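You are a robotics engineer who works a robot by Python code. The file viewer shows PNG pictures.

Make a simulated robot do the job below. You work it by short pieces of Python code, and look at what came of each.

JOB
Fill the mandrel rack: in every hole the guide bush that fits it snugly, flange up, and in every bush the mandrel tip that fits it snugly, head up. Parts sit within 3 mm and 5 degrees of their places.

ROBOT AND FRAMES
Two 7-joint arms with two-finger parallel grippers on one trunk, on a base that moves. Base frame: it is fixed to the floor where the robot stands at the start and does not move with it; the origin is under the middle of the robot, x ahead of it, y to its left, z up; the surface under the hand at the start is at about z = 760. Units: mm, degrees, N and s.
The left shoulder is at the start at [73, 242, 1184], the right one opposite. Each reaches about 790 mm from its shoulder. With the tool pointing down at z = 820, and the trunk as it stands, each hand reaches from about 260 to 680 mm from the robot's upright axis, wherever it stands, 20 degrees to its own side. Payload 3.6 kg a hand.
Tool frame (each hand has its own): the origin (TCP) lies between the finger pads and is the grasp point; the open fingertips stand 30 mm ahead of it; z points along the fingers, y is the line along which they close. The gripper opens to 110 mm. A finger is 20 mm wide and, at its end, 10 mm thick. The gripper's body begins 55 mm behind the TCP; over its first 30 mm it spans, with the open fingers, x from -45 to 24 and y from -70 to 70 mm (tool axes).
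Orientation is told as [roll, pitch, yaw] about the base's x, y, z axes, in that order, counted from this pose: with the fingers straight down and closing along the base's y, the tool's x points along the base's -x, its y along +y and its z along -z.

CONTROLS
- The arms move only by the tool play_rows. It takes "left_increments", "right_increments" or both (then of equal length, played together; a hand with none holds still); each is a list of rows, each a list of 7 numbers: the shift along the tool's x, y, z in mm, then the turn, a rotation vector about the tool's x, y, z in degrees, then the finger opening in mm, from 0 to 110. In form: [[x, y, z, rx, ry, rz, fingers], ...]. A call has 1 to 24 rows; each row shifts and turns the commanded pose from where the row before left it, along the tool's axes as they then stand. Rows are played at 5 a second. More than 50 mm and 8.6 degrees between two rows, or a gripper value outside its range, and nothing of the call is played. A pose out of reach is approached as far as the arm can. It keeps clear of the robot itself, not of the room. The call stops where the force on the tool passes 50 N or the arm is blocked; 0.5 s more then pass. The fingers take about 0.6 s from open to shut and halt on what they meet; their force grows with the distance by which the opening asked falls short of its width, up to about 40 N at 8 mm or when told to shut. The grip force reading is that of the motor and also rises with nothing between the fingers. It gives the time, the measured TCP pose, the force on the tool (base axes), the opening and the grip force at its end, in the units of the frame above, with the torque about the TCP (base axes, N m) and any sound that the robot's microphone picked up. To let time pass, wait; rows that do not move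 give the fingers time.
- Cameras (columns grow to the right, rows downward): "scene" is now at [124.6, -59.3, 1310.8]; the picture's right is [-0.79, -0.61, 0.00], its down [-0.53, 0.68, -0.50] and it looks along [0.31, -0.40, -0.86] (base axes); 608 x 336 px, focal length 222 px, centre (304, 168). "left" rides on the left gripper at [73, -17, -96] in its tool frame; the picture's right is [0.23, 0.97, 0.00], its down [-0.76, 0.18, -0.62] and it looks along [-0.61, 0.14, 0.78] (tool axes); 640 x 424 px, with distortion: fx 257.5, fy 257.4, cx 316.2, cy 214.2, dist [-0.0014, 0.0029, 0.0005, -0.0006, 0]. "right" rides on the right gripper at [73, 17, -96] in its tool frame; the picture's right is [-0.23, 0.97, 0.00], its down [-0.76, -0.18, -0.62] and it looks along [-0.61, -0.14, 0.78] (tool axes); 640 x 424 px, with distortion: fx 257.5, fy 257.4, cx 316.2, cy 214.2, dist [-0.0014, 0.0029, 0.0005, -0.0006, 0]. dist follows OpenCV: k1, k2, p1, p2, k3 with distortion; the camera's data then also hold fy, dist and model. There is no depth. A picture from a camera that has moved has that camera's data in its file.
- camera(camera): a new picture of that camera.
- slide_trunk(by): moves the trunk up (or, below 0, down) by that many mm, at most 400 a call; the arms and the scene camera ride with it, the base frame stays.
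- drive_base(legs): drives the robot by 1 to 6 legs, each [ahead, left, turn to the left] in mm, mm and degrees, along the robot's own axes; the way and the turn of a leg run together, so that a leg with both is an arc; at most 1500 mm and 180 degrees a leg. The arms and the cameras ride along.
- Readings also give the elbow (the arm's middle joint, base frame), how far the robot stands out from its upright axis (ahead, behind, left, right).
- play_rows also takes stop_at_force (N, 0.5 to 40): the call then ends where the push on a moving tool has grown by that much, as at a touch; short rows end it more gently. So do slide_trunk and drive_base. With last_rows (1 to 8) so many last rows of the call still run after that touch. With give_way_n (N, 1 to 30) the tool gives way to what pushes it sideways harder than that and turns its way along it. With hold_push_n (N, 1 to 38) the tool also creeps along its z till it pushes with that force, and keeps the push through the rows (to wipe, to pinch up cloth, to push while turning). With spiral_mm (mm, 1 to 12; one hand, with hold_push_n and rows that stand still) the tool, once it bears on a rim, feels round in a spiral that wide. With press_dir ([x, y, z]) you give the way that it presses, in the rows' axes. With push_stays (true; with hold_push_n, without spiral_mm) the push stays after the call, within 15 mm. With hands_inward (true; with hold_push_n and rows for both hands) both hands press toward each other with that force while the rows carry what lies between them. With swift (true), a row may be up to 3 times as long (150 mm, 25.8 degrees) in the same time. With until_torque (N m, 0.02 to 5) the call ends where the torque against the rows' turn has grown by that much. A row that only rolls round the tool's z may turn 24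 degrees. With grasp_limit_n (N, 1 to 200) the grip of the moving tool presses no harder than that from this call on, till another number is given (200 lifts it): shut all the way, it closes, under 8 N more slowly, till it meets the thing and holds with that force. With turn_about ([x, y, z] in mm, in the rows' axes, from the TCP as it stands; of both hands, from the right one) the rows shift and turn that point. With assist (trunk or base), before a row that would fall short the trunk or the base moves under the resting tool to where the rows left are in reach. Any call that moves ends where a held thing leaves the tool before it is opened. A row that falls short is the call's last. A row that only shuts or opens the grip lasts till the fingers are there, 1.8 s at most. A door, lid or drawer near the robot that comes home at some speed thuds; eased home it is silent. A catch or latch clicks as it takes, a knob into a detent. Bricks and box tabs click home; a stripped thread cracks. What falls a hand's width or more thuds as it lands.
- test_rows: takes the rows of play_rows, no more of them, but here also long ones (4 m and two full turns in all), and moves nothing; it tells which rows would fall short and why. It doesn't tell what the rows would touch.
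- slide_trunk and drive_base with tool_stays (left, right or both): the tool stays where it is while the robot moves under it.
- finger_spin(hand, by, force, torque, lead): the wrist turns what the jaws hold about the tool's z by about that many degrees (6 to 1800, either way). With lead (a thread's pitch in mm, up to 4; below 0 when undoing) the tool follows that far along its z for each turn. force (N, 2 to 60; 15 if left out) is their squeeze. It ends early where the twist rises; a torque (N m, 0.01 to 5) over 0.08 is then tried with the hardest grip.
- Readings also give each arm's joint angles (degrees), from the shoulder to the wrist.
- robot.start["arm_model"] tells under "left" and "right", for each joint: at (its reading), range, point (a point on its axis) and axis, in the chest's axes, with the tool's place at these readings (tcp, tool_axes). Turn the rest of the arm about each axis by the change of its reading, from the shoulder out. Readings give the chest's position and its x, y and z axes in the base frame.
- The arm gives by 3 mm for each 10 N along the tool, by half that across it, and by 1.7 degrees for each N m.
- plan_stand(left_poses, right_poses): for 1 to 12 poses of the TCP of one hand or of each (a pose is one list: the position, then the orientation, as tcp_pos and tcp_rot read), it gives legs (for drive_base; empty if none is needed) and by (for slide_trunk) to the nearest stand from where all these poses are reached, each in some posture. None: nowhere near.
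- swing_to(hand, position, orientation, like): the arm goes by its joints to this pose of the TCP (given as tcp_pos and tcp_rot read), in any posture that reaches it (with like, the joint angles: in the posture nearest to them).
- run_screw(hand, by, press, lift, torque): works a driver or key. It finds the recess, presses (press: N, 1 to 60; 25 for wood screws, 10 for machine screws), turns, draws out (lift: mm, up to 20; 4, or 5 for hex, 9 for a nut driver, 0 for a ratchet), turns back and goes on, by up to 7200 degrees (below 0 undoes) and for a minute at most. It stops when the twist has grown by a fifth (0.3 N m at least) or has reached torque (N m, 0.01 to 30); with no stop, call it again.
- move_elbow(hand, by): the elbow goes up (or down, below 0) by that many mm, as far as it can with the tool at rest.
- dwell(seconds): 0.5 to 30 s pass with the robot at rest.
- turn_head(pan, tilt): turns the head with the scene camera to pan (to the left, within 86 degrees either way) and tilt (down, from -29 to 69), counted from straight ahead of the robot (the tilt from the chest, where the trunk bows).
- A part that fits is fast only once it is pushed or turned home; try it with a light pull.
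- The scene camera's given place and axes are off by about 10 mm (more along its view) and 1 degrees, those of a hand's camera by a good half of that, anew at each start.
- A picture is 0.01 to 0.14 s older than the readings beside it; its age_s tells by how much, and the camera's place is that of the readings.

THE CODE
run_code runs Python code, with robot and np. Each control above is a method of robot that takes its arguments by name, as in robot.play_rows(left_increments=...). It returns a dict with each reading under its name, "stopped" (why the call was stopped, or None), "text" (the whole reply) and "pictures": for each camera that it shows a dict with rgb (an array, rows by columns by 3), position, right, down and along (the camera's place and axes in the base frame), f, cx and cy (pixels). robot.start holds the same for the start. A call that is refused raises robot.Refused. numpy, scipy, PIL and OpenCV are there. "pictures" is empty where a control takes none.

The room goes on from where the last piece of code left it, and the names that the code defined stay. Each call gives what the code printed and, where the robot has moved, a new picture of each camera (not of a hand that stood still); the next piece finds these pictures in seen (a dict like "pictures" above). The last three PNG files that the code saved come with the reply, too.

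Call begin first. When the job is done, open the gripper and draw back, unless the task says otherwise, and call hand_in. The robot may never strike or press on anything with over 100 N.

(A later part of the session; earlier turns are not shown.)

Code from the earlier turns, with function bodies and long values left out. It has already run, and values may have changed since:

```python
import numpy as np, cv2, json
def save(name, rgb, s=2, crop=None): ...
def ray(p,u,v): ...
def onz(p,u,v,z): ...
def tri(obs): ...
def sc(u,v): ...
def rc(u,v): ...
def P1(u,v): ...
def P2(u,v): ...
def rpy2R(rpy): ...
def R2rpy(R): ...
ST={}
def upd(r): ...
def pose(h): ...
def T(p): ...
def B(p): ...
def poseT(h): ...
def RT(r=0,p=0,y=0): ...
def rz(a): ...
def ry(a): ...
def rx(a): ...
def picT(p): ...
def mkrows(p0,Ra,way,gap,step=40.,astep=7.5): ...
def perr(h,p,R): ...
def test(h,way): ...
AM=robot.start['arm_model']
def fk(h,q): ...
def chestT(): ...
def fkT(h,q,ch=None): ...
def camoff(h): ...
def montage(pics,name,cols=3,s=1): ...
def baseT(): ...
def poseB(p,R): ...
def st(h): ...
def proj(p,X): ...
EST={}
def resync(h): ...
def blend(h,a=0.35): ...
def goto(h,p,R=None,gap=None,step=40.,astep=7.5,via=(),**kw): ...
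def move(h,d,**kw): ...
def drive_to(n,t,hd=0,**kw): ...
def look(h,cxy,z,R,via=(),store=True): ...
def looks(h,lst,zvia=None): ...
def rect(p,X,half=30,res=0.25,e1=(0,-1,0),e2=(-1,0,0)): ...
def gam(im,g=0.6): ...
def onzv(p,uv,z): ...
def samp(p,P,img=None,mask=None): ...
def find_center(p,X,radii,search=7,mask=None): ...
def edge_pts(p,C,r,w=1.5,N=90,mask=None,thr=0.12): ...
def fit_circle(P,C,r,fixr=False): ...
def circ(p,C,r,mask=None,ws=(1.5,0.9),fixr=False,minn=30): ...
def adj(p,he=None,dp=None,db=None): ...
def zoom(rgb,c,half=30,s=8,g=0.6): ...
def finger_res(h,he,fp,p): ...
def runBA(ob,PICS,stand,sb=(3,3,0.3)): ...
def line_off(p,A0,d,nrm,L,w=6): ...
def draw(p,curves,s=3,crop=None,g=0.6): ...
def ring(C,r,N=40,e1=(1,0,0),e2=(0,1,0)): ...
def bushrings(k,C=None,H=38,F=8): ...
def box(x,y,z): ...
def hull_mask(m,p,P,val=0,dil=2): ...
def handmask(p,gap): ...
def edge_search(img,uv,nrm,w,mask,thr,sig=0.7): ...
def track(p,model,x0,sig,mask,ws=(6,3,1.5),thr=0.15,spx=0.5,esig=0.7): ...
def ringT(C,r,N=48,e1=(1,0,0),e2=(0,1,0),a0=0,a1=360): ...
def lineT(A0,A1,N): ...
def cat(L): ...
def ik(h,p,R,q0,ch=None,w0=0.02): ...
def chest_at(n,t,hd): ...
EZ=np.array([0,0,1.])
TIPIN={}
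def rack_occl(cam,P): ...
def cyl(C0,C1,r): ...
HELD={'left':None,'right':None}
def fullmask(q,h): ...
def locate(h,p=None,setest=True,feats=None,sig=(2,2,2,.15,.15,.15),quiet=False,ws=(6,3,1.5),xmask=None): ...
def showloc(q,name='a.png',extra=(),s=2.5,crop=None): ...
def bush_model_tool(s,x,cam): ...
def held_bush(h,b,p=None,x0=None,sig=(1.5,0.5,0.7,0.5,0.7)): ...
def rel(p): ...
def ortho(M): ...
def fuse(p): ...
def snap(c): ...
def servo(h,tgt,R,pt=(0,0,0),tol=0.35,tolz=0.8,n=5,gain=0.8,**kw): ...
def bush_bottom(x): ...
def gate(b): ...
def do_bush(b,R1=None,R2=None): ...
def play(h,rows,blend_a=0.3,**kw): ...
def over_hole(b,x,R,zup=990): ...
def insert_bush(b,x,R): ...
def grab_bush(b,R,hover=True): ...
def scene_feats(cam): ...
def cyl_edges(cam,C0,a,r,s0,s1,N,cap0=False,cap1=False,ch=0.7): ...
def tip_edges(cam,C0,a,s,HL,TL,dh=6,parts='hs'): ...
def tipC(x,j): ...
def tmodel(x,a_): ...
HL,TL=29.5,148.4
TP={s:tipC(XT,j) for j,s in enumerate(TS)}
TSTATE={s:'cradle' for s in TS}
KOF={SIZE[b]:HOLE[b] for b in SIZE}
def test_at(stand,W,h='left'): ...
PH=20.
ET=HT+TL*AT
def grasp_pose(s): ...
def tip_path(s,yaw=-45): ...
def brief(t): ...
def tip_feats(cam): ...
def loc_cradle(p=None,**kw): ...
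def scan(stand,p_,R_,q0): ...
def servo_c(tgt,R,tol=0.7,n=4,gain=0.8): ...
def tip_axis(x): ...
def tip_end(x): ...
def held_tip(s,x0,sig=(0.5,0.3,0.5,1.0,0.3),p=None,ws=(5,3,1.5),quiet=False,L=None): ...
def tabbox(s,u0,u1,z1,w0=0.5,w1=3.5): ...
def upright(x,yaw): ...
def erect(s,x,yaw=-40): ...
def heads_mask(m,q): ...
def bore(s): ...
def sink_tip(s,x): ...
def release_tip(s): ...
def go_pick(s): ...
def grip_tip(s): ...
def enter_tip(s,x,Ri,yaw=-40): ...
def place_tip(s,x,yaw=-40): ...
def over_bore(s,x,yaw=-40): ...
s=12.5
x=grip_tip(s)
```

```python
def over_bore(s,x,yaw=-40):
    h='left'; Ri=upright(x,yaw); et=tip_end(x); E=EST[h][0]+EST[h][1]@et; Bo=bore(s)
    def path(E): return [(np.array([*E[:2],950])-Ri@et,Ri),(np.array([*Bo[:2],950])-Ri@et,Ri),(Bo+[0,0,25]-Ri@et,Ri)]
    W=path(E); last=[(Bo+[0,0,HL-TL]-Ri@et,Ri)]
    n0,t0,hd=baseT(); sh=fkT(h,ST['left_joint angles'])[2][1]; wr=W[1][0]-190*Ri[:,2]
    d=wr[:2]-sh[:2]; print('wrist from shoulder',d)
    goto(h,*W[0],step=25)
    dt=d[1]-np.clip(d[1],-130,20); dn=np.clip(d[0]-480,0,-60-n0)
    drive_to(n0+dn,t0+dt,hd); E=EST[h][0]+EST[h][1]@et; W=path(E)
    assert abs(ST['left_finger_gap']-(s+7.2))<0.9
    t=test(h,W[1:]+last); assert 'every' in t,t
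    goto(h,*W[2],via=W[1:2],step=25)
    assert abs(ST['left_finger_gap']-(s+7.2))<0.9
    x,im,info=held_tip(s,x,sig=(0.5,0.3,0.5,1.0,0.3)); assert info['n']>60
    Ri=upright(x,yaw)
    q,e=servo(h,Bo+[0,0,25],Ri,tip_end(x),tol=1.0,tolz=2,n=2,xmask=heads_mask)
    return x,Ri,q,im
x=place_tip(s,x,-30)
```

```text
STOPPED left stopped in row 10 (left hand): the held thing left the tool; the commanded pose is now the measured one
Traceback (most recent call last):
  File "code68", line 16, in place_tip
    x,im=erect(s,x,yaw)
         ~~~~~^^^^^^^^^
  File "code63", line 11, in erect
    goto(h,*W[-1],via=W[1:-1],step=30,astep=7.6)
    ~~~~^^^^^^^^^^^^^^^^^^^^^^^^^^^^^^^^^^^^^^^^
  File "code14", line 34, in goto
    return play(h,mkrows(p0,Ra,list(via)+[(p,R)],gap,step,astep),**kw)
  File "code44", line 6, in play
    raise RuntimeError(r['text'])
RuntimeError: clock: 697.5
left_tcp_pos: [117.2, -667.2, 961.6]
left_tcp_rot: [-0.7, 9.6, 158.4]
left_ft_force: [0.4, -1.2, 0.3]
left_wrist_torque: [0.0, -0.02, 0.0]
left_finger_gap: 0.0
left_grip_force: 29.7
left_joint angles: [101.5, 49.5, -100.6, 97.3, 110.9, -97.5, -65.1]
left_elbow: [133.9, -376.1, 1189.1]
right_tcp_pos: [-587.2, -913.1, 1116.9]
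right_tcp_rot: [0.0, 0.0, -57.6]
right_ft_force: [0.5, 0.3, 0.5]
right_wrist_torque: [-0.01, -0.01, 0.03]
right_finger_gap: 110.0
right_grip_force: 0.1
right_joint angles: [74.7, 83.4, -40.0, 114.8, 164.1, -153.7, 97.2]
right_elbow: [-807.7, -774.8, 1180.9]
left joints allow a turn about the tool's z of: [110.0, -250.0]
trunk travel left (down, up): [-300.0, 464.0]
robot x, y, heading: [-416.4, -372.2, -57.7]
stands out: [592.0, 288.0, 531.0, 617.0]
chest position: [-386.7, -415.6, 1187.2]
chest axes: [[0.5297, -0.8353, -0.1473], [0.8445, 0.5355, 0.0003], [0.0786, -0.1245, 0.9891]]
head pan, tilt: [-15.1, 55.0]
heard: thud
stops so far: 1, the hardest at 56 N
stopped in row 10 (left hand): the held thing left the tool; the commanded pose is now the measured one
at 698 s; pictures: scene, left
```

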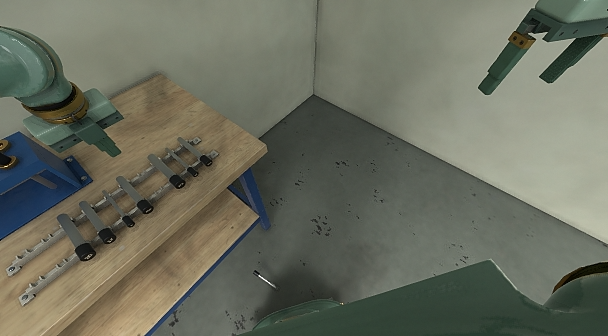

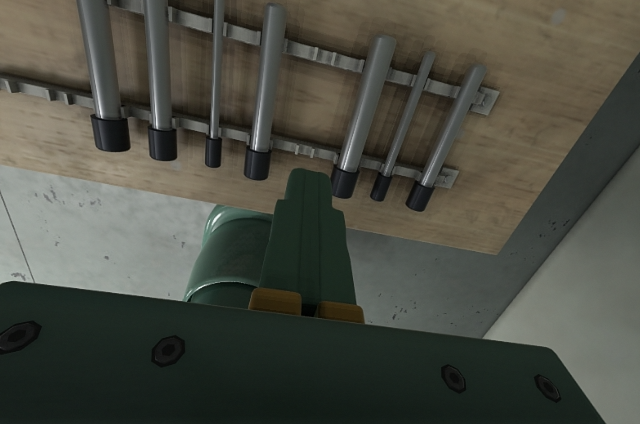

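```python
TSTATE[12.5]='floor'; HELD['left']=None
upd(robot.dwell(seconds=2)); sc_=snap('scene')
save('a.png',gam(sc_['rgb']),6,(200,220,380,336))
print(onz(sc_,256,272,8),onz(sc_,275,287,8),baseT())
for zz in (30,50,70,90,110,130,160):
    print(zz,robot.plan_stand(left_poses=[poseB([100,-600,zz],RT(0,0,-35))])['text'].replace('\n',' '))
print(test('left',[([150,-500,950],RT(0,0,-180)),([100,-500,40],RT(0,0,-180))]))
```

```text
[ 215.83 -618.63    8.  ] [  86.06 -631.52    8.  ] (np.float64(-246.55806458675116), np.float64(-501.04655550880244), -35.7)
30 legs: None by: None
50 legs: None by: None
70 legs: None by: None
90 legs: None by: None
110 legs: None by: None
130 legs: None by: None
160 legs: None by: None
left hand would fall short: row 2 (row 2: the arm is stretched; short by 391.0 mm and 0.0 degrees; no clear posture reaches the last pose from here; with assist the robot looks for a place from which the rows are in reach)
at 701 s; pictures: scene, a.png
```

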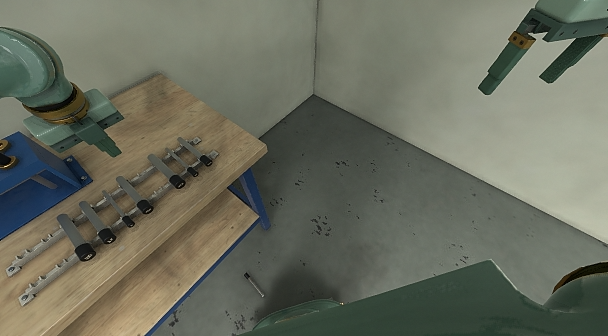

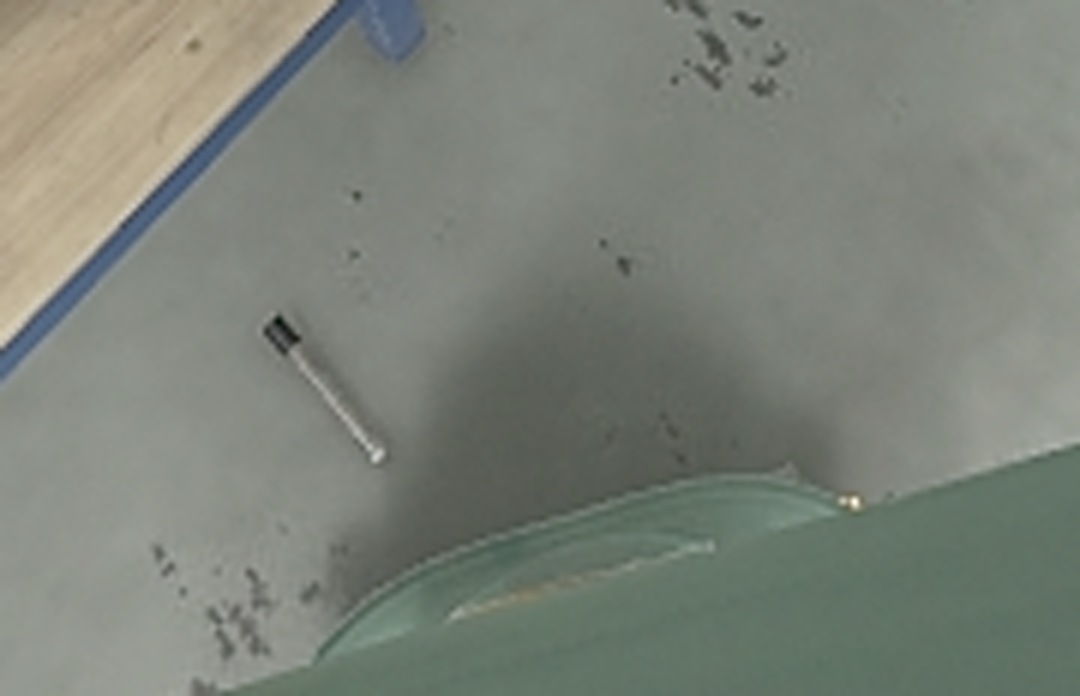

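```python
for zz in (400,300,250,200,180,160,140,120,100):
    out=[]
    for R_ in (RT(0,0,-35),RT(0,-25,-35),RT(25,0,-35),RT(0,0,55)):
        out.append(robot.plan_stand(left_poses=[poseB([-100,-500,zz],R_)])['text'].replace('\n',' '))
    print(zz,out)
upd(robot.dwell(seconds=5)); sc_=snap('scene'); save('a.png',gam(sc_['rgb']),6,(200,220,380,336))
```

```text
400 ['legs: [[0.0, -150.0, 0.0]] by: -200.0', 'legs: [[-75.0, -150.0, 0.0]] by: -200.0', 'legs: [[-150.0, -75.0, 0.0]] by: -200.0', 'legs: [[-75.0, -75.0, 0.0]] by: -200.0']
300 ['legs: [[0.0, -150.0, 0.0]] by: -200.0', 'legs: [[-75.0, -150.0, 0.0]] by: -200.0', 'legs: [[0.0, -225.0, 0.0]] by: -200.0', 'legs: [[-75.0, -150.0, 0.0]] by: -200.0']
250 ['legs: [[-75.0, -150.0, 0.0]] by: -200.0', 'legs: [[-75.0, -150.0, 0.0]] by: -200.0', 'legs: [[0.0, -225.0, 0.0]] by: -200.0', 'legs: [[-75.0, -150.0, 0.0]] by: -200.0']
200 ['legs: None by: None', 'legs: None by: None', 'legs: None by: None', 'legs: None by: None']
180 ['legs: None by: None', 'legs: None by: None', 'legs: None by: None', 'legs: None by: None']
160 ['legs: None by: None', 'legs: None by: None', 'legs: None by: None', 'legs: None by: None']
140 ['legs: None by: None', 'legs: None by: None', 'legs: None by: None', 'legs: None by: None']
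120 ['legs: None by: None', 'legs: None by: None', 'legs: None by: None', 'legs: None by: None']
100 ['legs: None by: None', 'legs: None by: None', 'legs: None by: None', 'legs: None by: None']
at 706 s; pictures: scene, a.png
```

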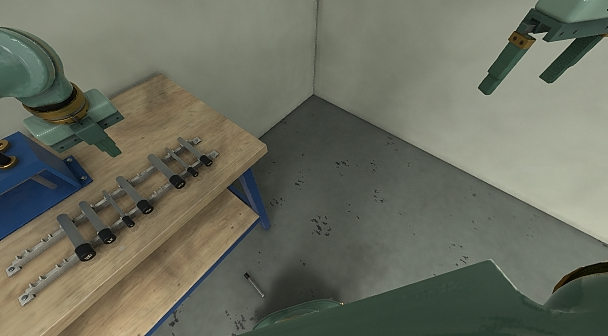

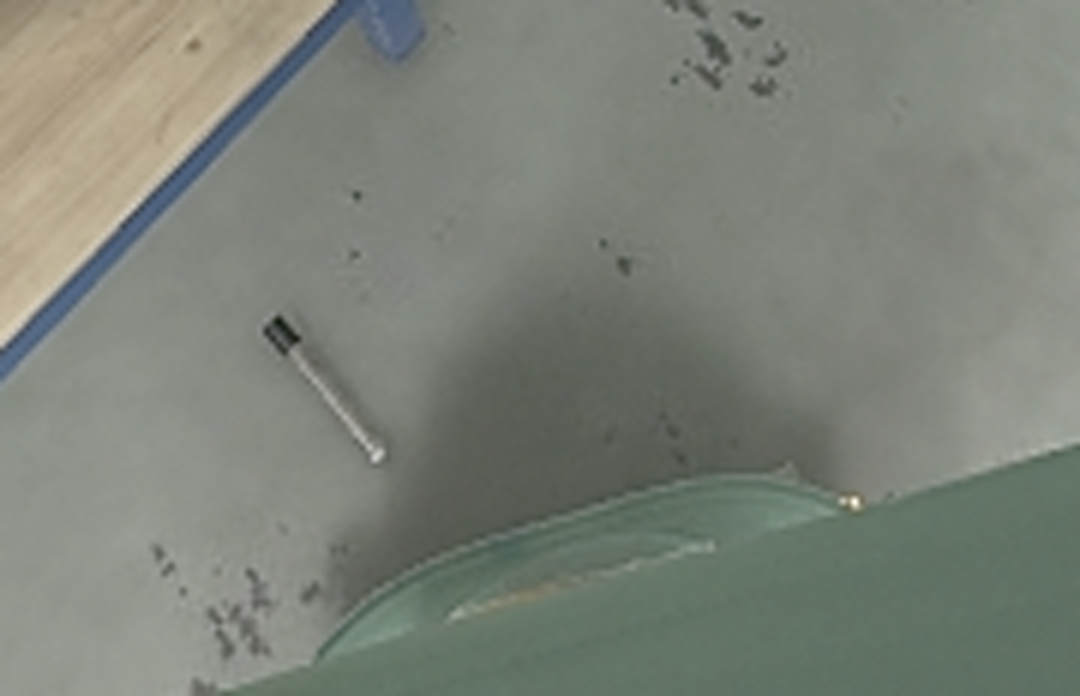

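```python
ims=[]
for pan,tilt in((-85,35),(85,35),(40,20)):
    upd(robot.turn_head(pan=pan,tilt=tilt)); ims.append(snap('scene'))
upd(robot.turn_head(pan=0,tilt=60)); ims.append(snap('scene'))
montage([gam(i['rgb'],0.8) for i in ims],'a.png',2,1.5)
```

```text
at 714 s; pictures: scene, a.png
```

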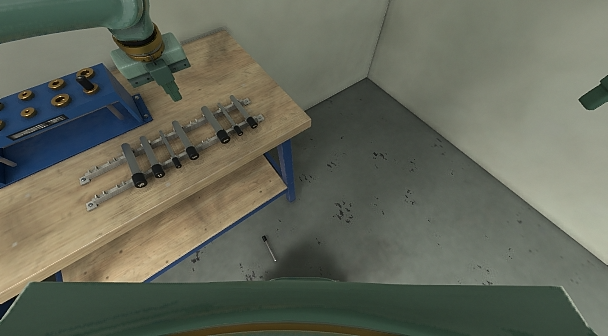

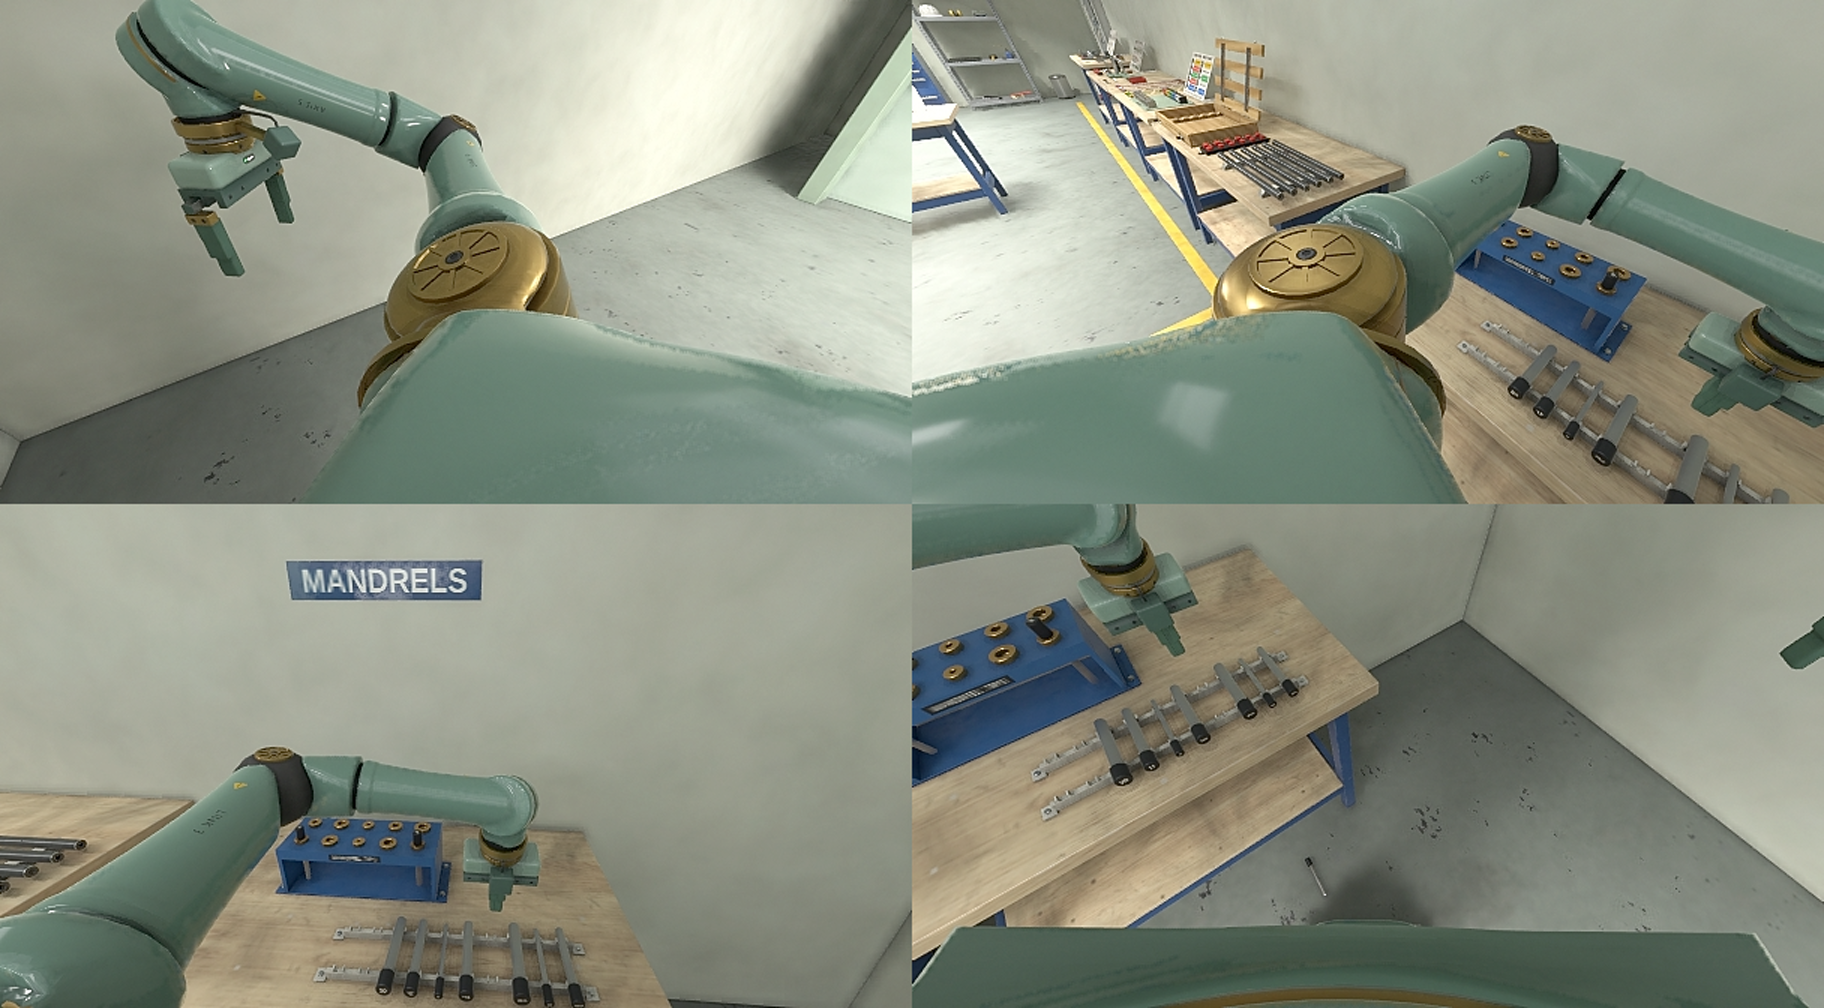

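```python
resync('left'); play('left',[[0,0,0,0,0,0,110]]); move('left',[0,0,40])
drive_to(-700,-500,-35)
for by in (-150,-150,-60):
    try:
        r=upd(robot.slide_trunk(by=by))
    except robot.Refused as e:
        print('refused',e); break
    c,C=chestT(); n0,t0,hd=baseT(); loc=rz(-hd)@(c-[n0,t0,0])
    print(r['stopped'],'chest',loc,'pitch',np.degrees(np.arcsin(-C[2,0])),ST['trunk travel left (down, up)'],ST['stands out'],'shoulder',fkT('left',ST['left_joint angles'])[2][1],st('left'),st('right'))
for h in('left','right'): resync(h)
```

```text
base [-700.17 -499.24  -35.4 ]
None chest [ 116.41    0.85 1034.4 ] pitch 18.330631897002743 [-150.0, 614.0] [594.0, 298.0, 557.0, 614.0] shoulder [-449.58 -379.12 1028.53] [ -91.49 -574.4   847.6    -0.4    10.1  -179.3 ] [ -650.53 -1067.63   967.8     -0.2      0.2    -35.3 ]
None chest [189.82   0.39 886.1 ] pitch 31.1178455606795 [0.0, 763.0] [595.0, 298.0, 579.0, 512.0] shoulder [-391.62 -421.22  876.29] [ -91.95 -574.05  698.     -0.5     9.7  -179.4 ] [ -650.08 -1066.59   819.6     -0.2      0.     -35.3 ]
None chest [189.16   1.41 888.  ] pitch 31.044255445271947 [0.0, 763.0] [595.0, 298.0, 580.0, 506.0] shoulder [-391.49 -419.99  878.16] [ -91.19 -574.06  696.4    -0.5     9.7  -179.4 ] [ -649.58 -1067.57   816.9     -0.2      0.1    -35.3 ]
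at 725 s; pictures: scene, right, left
```

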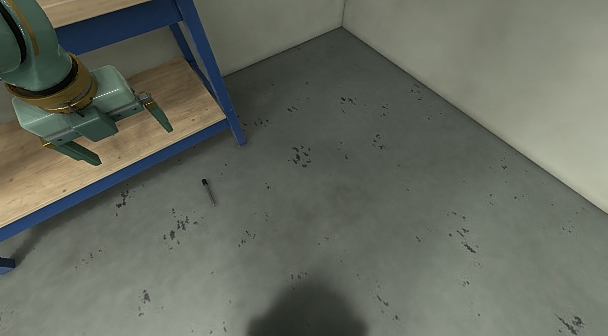

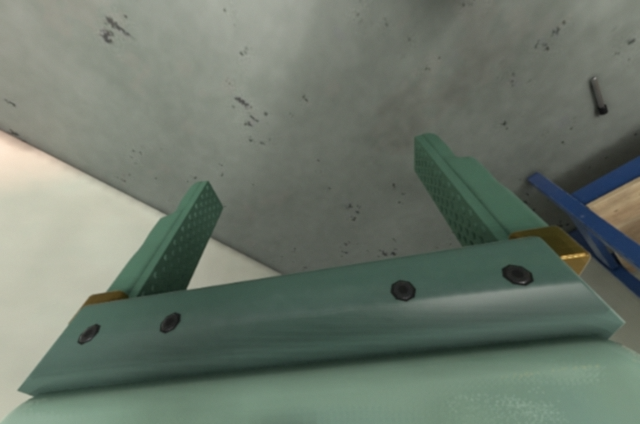

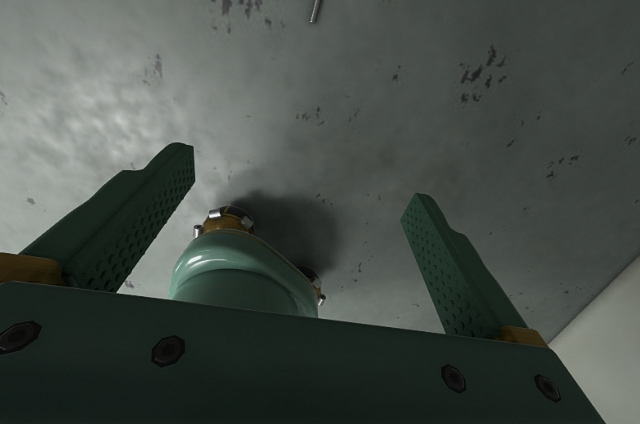

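```python
s_=snap('scene'); print('floor tip',onz(s_,204,179,9),onz(s_,214,205,6))
pl=adj(snap('left')); n0,t0,hd=baseT()
def inbase(P): return rz(-hd)@(P-[n0,t0,0])
for uv,zz in(((228,206),50),((196,230),50),((322,300),50),((305,270),50),((222,230),250),((172,280),250),((310,290),250)):
    P=inbase(onz(pl,*uv,zz)); print(uv,P,np.hypot(*P[:2]))
print('shelf front',onz(s_,228,119,200),onz(s_,0,228,200),'foot',onz(s_,243,145,0))
lo,hi=np.array(AM['left']['range']).T
from scipy.optimize import minimize
def low(q): p_,R_,_=fkT('left',q); return (p_+30*R_[:,2])[2]
m_=minimize(low,[30,0,0,5,0,0,0],bounds=list(zip(lo,hi))); print('lowest fingertip',m_.fun,m_.x)
r=upd(robot.slide_trunk(by=300)); print(r['stopped'],ST['chest position'],ST['trunk travel left (down, up)'])
for h in('left','right'): resync(h)
print(st('left'), st('right'))
```

```text
floor tip [ 265.78 -571.89    9.  ] [ 111.23 -555.69    6.  ]
(228, 206) [141.75 219.57  50.  ] 261.35001584780747
(196, 230) [ -6.28 231.24  50.  ] 231.32256593954926
(322, 300) [  93.71 -302.96   50.  ] 317.12299240233114
(305, 270) [ 147.11 -141.26   50.  ] 203.9527026504092
(222, 230) [198.03 216.95 250.  ] 293.73765362737305
(172, 280) [-26.67 203.33 250.  ] 205.07502228951168
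(310, 290) [224.92 -77.74 250.  ] 237.97361501794776
shelf front [ 365.98 -813.06  200.  ] [366.71  78.66 200.  ] foot [ 346.48 -828.99    0.  ]
lowest fingertip 55.39956251643379 [25.69  0.04 -0.29 11.11  1.96 -6.67  0.01]
None [-805.0, -247.3, 1186.1] [-300.0, 463.0]
[ -90.37 -575.03  995.9    -0.6     9.9  -179.2 ] [ -649.82 -1067.78  1117.3     -0.2      0.     -35.2 ]
at 729 s; pictures: scene, right, left
```

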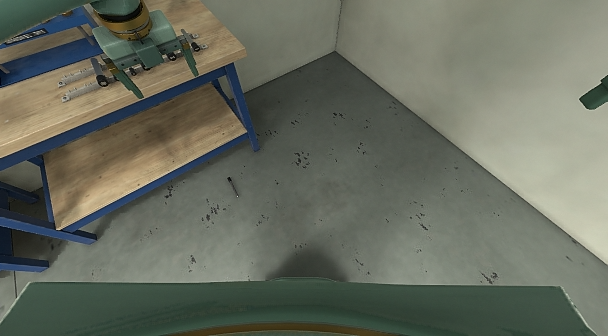

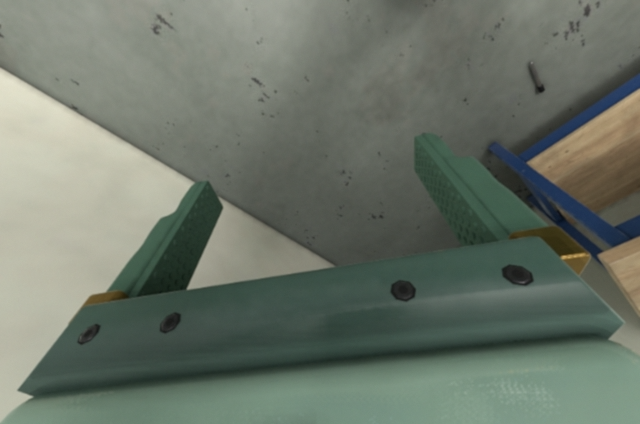

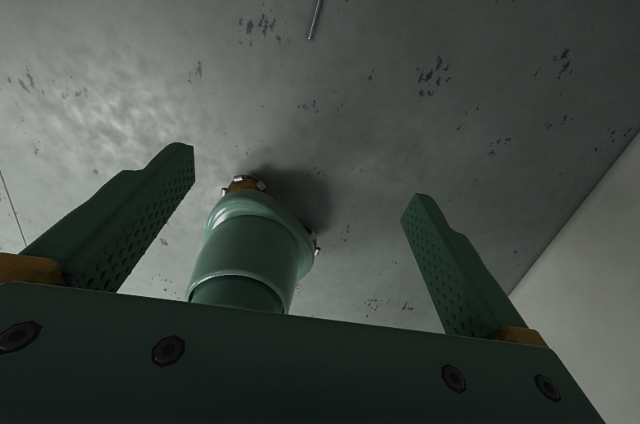

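```python
def drive_legs(pts,hd=-35,**kw):
    n0,t0,h0=baseT(); legs=[]
    for n,t in pts:
        d=rz(-h0)@np.array([n-n0,t-t0,0])
        if np.linalg.norm(d)>6: legs.append([float(d[0]),float(d[1]),0.]); n0,t0=n,t
    if abs(hd-h0)>1.0: legs.append([0.,0.,float(hd-h0)])
    if not legs: return
    r=upd(robot.drive_base(legs=legs,**kw)); stp=r['stopped']; txt=r['text']
    upd(robot.dwell(seconds=0.5))
    for h in('left','right'): resync(h)
    print('base',np.array(baseT()))
    if stp: raise RuntimeError(txt)
def go_pick(s):
    h='left'; C,a=TP[s]; g,Rg=grasp_pose(s); p0,Ra=EST[h]
    n0,t0,hd=baseT(); stnd=(-240,C[1]+85)
    home=np.array([n0+240+395,t0-85,1000.])
    goto(h,home,RT(0,-PH,-110),via=[([p0[0],p0[1],max(p0[2],1000)],Ra)],gap=s+7+10)
    drive_legs([(min(n0,-240),t0 if n0>-240 else stnd[1]),stnd])
    E=C+(TL-55)*a+[0,0,50]; W=[]
    R=RT(0,-PH,-145); W.append((E-R@ET,R))
    for an in (85,60,30):
        R=ry(an)@Rg; W.append((C+TL*a+[0,0,50]-55*a*(1-np.cos(np.radians(an)))-R@ET,R))
    W.append((g+[-8,0,55],Rg))
    t=test(h,W+[(g,Rg)]); assert 'every' in t,t
    goto(h,*W[-1],via=W[:-1],step=35,astep=8)
    print(ST['left_joint angles'])
    q=loc_cradle()
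    goto(h,g+[-3,0,28],Rg,step=15,blend_a=0)
    q=servo_c(g+[-3,0,28],Rg,tol=1.2,n=3)
    r=goto(h,g+[-1,0,1],Rg,step=4,stop_at_force=6,blend_a=0); assert not r['stopped']
    q=servo_c(g,Rg,tol=0.65); print('F',ST['left_ft_force'])
    return q
def check_held(s,x,name='b.png'):
    x1,im,info=held_tip(s,x,sig=(1.0,0.3,0.7,2,0.3)); save(name,im,0.6)
    assert info['n']>60 and np.linalg.norm(x1[:3]-x[:3])<1.5 and abs(x1[3]-x[3])<2 and abs(ST['left_finger_gap']-(s+7.2))<0.9,'slip?'
    return x1
def grip_test(s,x):
    h='left'; p0,R=EST[h]
    goto(h,p0,R,via=[(p0+[0,0,12*(i%2==0)],R) for i in range(23)],step=13,blend_a=0)
    upd(robot.dwell(seconds=8))
    return check_held(s,x)
s=9.5
q=go_pick(s); x=grip_tip(s); x=grip_test(s,x)
```

```text
base [-232.76 -586.72  -35.6 ]
[60.0, 35.8, -99.7, 109.6, 42.7, -141.9, -6.6]
loc left [-0.81  0.24 -0.06 -0.11 -0.27 -0.15] n 345 / 371 rms 0.35 vs est [-1.62  0.05 -1.98]
  servo 0 e [-0.03 -0.43 -2.02] ang [-0.17 -0.02  0.13] n 343 rms 0.37
  servo 1 e [-0.26 -0.15 -0.44] ang [-0.18  0.02  0.13] n 336 rms 0.39
  servo 0 e [ 0.21  0.28 -0.15] ang [-0.21  0.02  0.04] n 278 rms 0.4
F [-1.3, -0.6, 0.7]
gap 16.7 head 16.5 grip 39.5 F [-0.2, -0.1, 0.1] [0.0, -0.01, 0.03]
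loc left [-0.37  0.58 -0.4  -0.09 -0.34 -0.16] n 266 / 304 rms 0.42 vs est [ 0.22 -0.12 -0.63]
by scene [-3.67 -0.38  5.55] 19.95783922231257 -0.06385524281898143
held 9.5 [-3.37 -0.08  5.45 19.79 -0.22] end [ 46.89  -0.65 145.08] n 110 111 rms 0.21 gap 16.7
F [0.14, -0.37, -1.36] [0.03, 0.11, 0.0] gap 16.7
held 9.5 [-3.28 -0.09  5.3  19.76 -0.2 ] end [ 46.9   -0.61 144.96] n 110 110 rms 0.17 gap 16.7
F [0.22, -0.17, -1.36] [0.05, 0.1, 0.04] gap 16.7
held 9.5 [-3.16  0.01  5.13 19.71 -0.22] end [ 46.9   -0.55 144.83] n 107 112 rms 0.29 gap 16.7
held 9.5 [-3.14  0.01  5.11 19.68 -0.15] end [ 46.84  -0.36 144.83] n 108 113 rms 0.28 gap 16.7
at 768 s; pictures: scene, right, left, a.png, b.png
```

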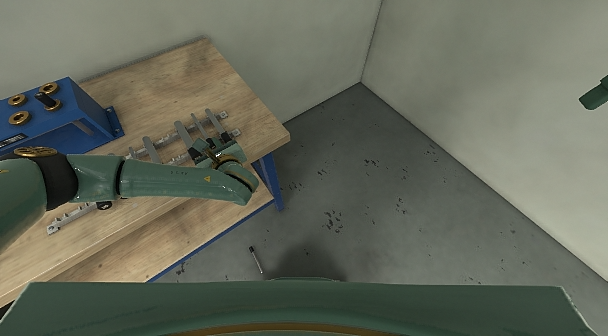

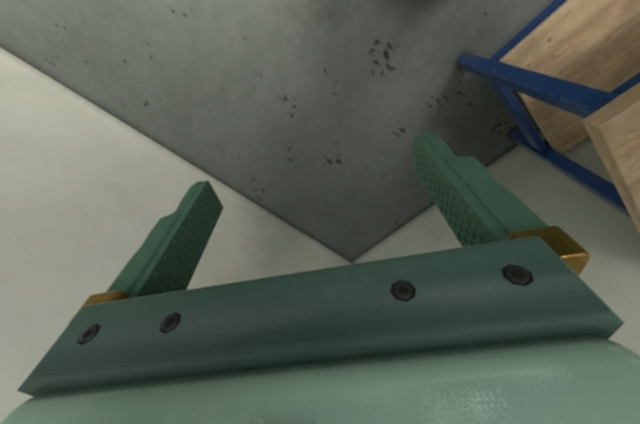

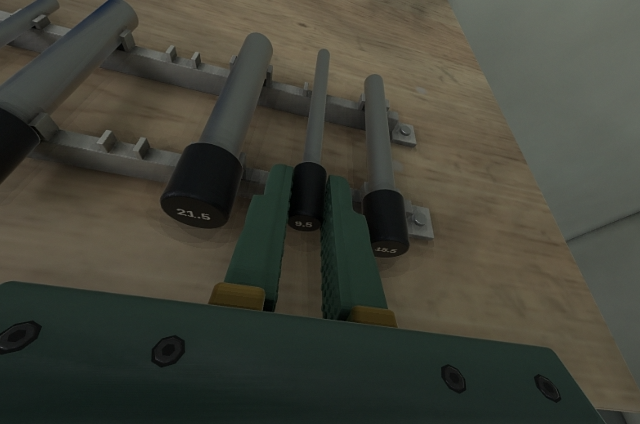

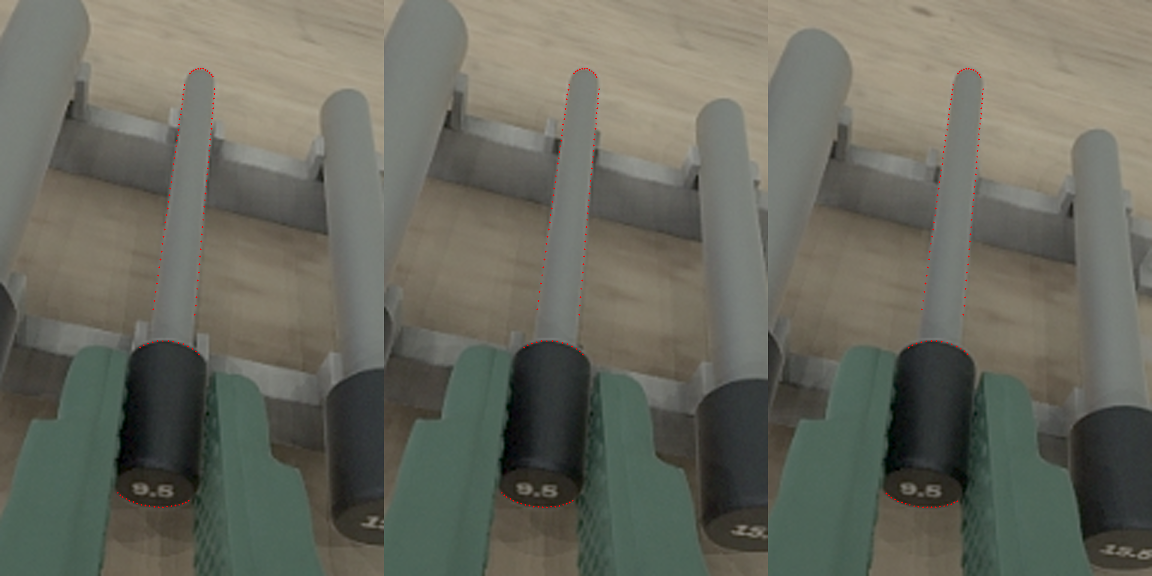

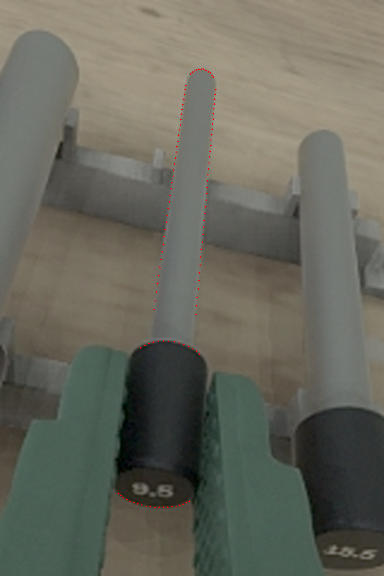

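```python
def carry_left(s,x):
    h='left'; C,a=TP[s]; g,Rg=grasp_pose(s); hp=np.array(x[:3])
    H=np.array([342.,C[1],836.])
    goto(h,H-Rg@hp,Rg,via=[(np.array([C[0],C[1],836.])-Rg@hp,Rg)],step=10)
    n0,t0,hd=baseT(); dt=60-C[1]
    drive_legs([(n0,t0+dt)],hd)
    print('head at',EST[h][0]+EST[h][1]@hp)
    move(h,[0,0,-25],step=10)
    n0,t0,hd=baseT(); drive_legs([(-85,t0)],hd)
    return check_held(s,x)
def erect2(s,x,yaw=-40):
    h='left'; p0,Rg=EST[h]; et=tip_end(x); E0=p0+Rg@et; E1=np.array([E0[0]-95,E0[1],778.+s/4]); W=[]
    for an in (15,30,45,60,75,90):
        R=ry(an)@Rg; f=1-np.cos(np.radians(an)); E=E0+(E1-E0)*[f,0,min(1,an/30)]; W.append((E-R@et,R))
    for yw in np.linspace(-180,yaw,5)[1:]:
        R=RT(0,-PH,yw); W.append((E1-R@et,R))
    t=test(h,W); assert 'every' in t,t
    goto(h,*W[-1],via=W[:-1],step=30,astep=7.6)
    return check_held(s,x)
x=carry_left(s,x); x=erect2(s,x,-35); print(ST['left_joint angles'],EST['left'][0]+EST['left'][1]@tip_end(x))
```

```text
base [-248.98  150.7   -36.  ]
head at [327.6   66.72 835.68]
base [-88.82 156.31 -35.4 ]
held 9.5 [-3.11 -0.06  5.01 19.58 -0.05] end [ 46.62  -0.18 144.83] n 109 113 rms 0.37 gap 16.7
held 9.5 [-2.91 -0.14  5.01 19.58  0.02] end [ 46.83  -0.09 144.83] n 99 109 rms 0.44 gap 16.7
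[97.9, 55.4, -101.9, 101.1, 92.7, -76.4, 72.7] [545.79  75.01 781.07]
at 788 s; pictures: scene, right, left, b.png
```

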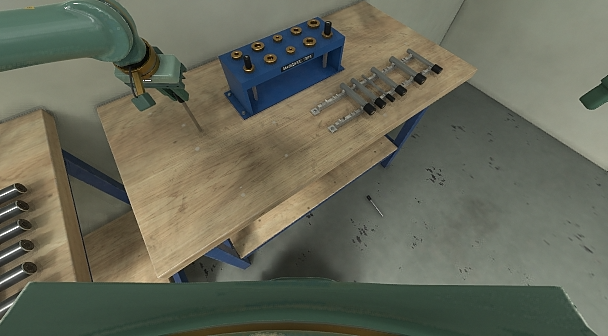

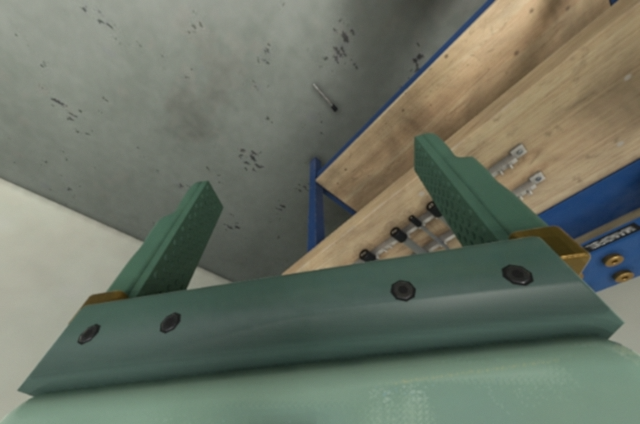

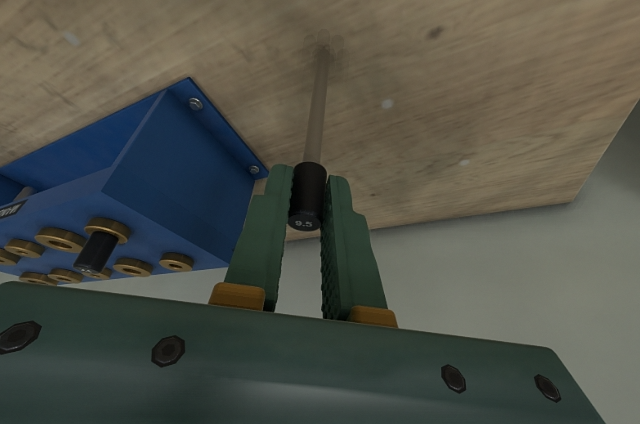

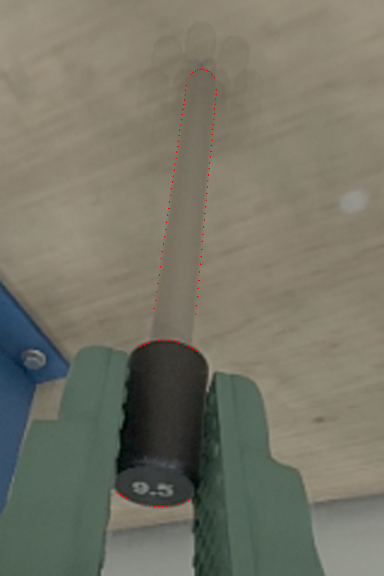

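```python
def over_bore(s,x,yaw=-40):
    h='left'; Ri=upright(x,yaw); et=tip_end(x); E=EST[h][0]+EST[h][1]@et; Bo=bore(s)
    W=[(np.array([605,E[1]-20,E[2]])-Ri@et,Ri),(np.array([605,E[1]-20,948])-Ri@et,Ri)]
    t=test(h,W); assert 'every' in t,t
    goto(h,*W[1],via=W[:1],step=25)
    n0,t0,hd=baseT(); sh=fkT(h,ST['left_joint angles'])[2][1]; wr=Bo-Ri@et-190*Ri[:,2]
    d=wr[:2]-sh[:2]; tb=max(t0+d[1]+130,-270)
    drive_legs([(n0,tb)],hd)
    assert abs(ST['left_finger_gap']-(s+7.2))<0.9
    W=[(np.array([*Bo[:2],948])-Ri@et,Ri),(Bo+[0,0,25]-Ri@et,Ri)]
    t=test(h,W+[(Bo+[0,0,HL-TL]-Ri@et,Ri)]); assert 'every' in t,t
    goto(h,*W[1],via=W[:1],step=25)
    assert abs(ST['left_finger_gap']-(s+7.2))<0.9
    x,im,info=held_tip(s,x,sig=(0.5,0.3,0.5,1.0,0.3)); assert info['n']>60
    Ri=upright(x,yaw)
    q,e=servo(h,Bo+[0,0,25],Ri,tip_end(x),tol=1.0,tolz=2,n=2,xmask=heads_mask)
    return x,Ri,q,im
def finish_tip(s,x,yaw=-35):
    x,Ri,q,im=over_bore(s,x,yaw); save('b.png',im,0.6)
    x=enter_tip(s,x,Ri,yaw)
    if sink_tip(s,x): release_tip(s)
    else: print('NOT DOWN')
    return x
x=finish_tip(s,x)
```

```text
base [ -94.4  -250.07  -35.5 ]
  off left [ 2.81  1.39 -5.06]
held 9.5 [-1.69 -0.22  6.87 19.47  0.03] end [ 47.78  -0.14 146.78] n 103 108 rms 0.32 gap 16.7
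  servo 0 e [-2.54 -2.45  6.24] ang [ 0.05 -0.    0.17] n 242 rms 0.27
  servo 1 e [-0.07  0.87  0.65] ang [0.06 0.05 0.19] n 239 rms 0.27
  servo 0 e [ 0.82  1.48 -1.6 ] ang [ 0.07 -0.03 -0.37] n 259 rms 0.28
  servo 1 e [ 0.33  1.77 -0.48] ang [ 0.09 -0.05 -0.33] n 262 rms 0.27
  servo 2 e [ 0.31 -0.86  0.36] ang [ 0.05 -0.04 -0.36] n 263 rms 0.28
  servo 3 e [0.33 0.47 0.44] ang [ 0.08 -0.01 -0.34] n 259 rms 0.29
  servo 4 e [0.3  0.33 0.42] ang [ 0.07 -0.02 -0.35] n 261 rms 0.29
  servo 5 e [-0.86 -0.11 -0.63] ang [ 0.07 -0.03 -0.34] n 258 rms 0.28
  servo 6 e [ 0.31 -0.14 -0.8 ] ang [ 0.02 -0.   -0.39] n 259 rms 0.28
end rel bore [-0.22 -0.23 -7.15] F [0.6, 0.6, -1.2]
  head underside rel bore [ -0.23  -0.17 111.81] F [0.2, 0.7, -0.9] T [0.05, -0.03, 0.01] n 270
  head underside rel bore [-0.92  1.47 83.34] F [0.6, -2.2, -1.3] T [-0.35, -0.06, -0.01] n 273
  head underside rel bore [-1.07  0.5  55.71] F [0.7, -0.9, -1.4] T [-0.11, -0.12, 0.01] n 263
  head underside rel bore [-0.25  0.76 27.4 ] F [0.1, -1.4, -2.0] T [-0.05, -0.01, -0.06] n 241
  head underside rel bore [0.1  0.01 4.01] F [-2.1, 1.6, -0.4] T [0.13, 0.11, 0.02] n 209
  head underside rel bore [-0.01  0.16  2.02] F [-1.4, 1.4, 3.8] T [0.03, 0.03, -0.01] n 206
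STOPPED left stopped in row 3 (left hand): the force on the tool changed by as much as was asked; the commanded pose now lies on the row's line, as far along as the tool got
  head underside rel bore [ 0.08 -0.02  2.12] F [-1.8, 2.7, 0.6] T [0.1, 0.11, 0.02] n 210
STOPPED left stopped in row 3 (left hand): the force on the tool changed by as much as was asked; the commanded pose now lies on the row's line, as far along as the tool got
  head underside rel bore [ 0.05 -0.09  2.13] F [-1.9, 3.7, 0.8] T [0.1, 0.09, 0.0] n 207
STOPPED left stopped in row 3 (left hand): the force on the tool changed by as much as was asked; the commanded pose now lies on the row's line, as far along as the tool got
  head underside rel bore [0.12 0.03 2.11] F [-3.8, 1.4, 1.4] T [0.07, 0.13, 0.0] n 206
STOPPED left stopped in row 3 (left hand): the force on the tool changed by as much as was asked; the commanded pose now lies on the row's line, as far along as the tool got
  head underside rel bore [ 0.07 -0.01  2.12] F [-1.5, 3.7, 0.8] T [0.13, 0.04, 0.01] n 208
  head underside rel bore [-0.05  0.05  2.  ] F [-1.7, 2.8, 4.5] T [0.0, 0.03, 0.0] n 207
STOPPED left stopped in row 3 (left hand): the force on the tool changed by as much as was asked; the commanded pose now lies on the row's line, as far along as the tool got
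  head underside rel bore [0.13 0.05 2.12] F [-3.3, 2.6, 1.4] T [0.1, 0.12, -0.02] n 209
STOPPED left stopped in row 3 (left hand): the force on the tool changed by as much as was asked; the commanded pose now lies on the row's line, as far along as the tool got
NOT DOWN
at 832 s; pictures: scene, right, left, b.png
```

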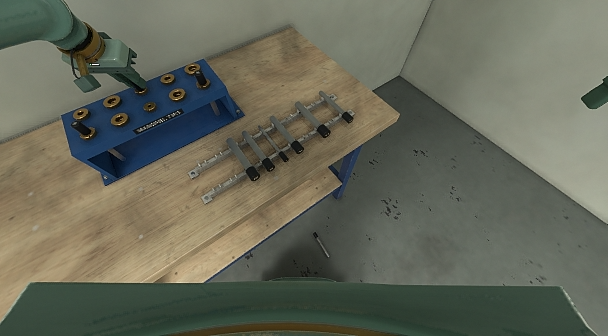

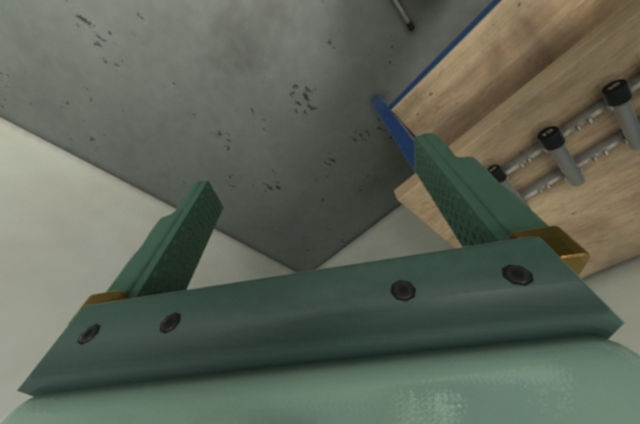

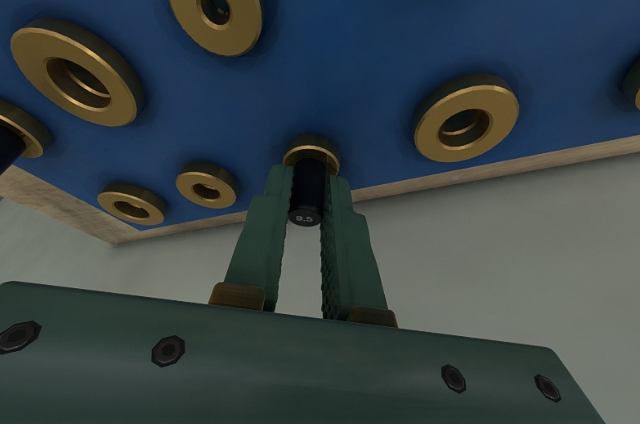

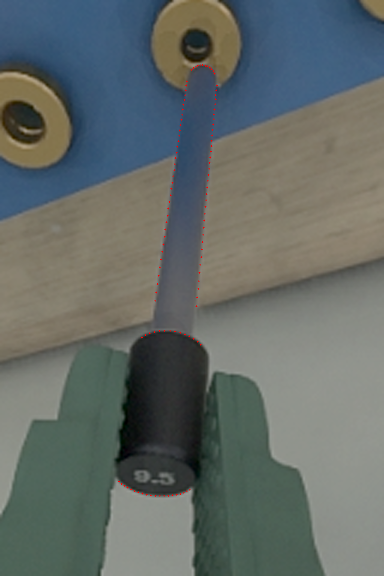

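```python
def head_height(q,s):
    Bo=bore(s); m=handmask(q,ST['left_finger_gap']); cam=q['position']
    v=cam-Bo; a=np.degrees(np.arctan2(v[1],v[0]))
    def model(x): return (q,)+ringT(Bo+[0,0,HL+x[0]],(s+7.05)/2-0.35,24,a0=a+110,a1=a+256)
    x,info=track(q,model,[0.],[3.],m,ws=(4,2,1.5),thr=0.1); return round(float(x[0]),2),info['n']
def release_tip(s):
    h='left'
    play(h,[[0,0,0,0,0,0,s+7+12]],blend_a=0); HELD[h]=None; TSTATE[s]='rack'; TIPIN[KOF[s]]=s
    r=move(h,[0,0,35],step=5,stop_at_force=6); assert not r['stopped']
    move(h,[0,0,30],step=15)
    q=locate(h,xmask=heads_mask); Bo=bore(s)
    print('head top vs nominal',{s_:head_height(q,s_) for s_ in TIPIN.values()})
    showloc(q,extra=[ring(Bo+HL*EZ,(s+7)/2)],s=2)
def sink_tip(s,x):
    h='left'; Bo=bore(s); hp=np.array(x[:3])+HL*tip_axis(x); hit=False
    for i in range(10):
        q=locate(h,quiet=True,xmask=heads_mask); d=q['tcp']+q['R']@hp-Bo
        print('  head underside rel bore',d,'F',ST['left_ft_force'],'n',q['info']['n'])
        if d[2]<1.6 or (d[2]<3.2 and (hit or ST['left_ft_force'][2]>2)): return True
        dz=min(d[2]+0.5,28) if d[2]>32 else (d[2]-4 if d[2]>8 else d[2]+1)
        r=move(h,[-0.5*d[0],-0.5*d[1],-dz],step=4 if dz>8 else 1.5,stop_at_force=8 if dz>8 else 5); hit=bool(r['stopped'])
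    return False
release_tip(s)
```

```text
loc left [-0.4   0.51  0.41 -0.04 -0.14 -0.06] n 257 / 306 rms 0.43 vs est [ 1.95  0.05 -0.42]
head top vs nominal {11: (0.0, 0), 14: (0.76, 19), 9.5: (1.86, 24)}
at 836 s; pictures: scene, left, a.png
```

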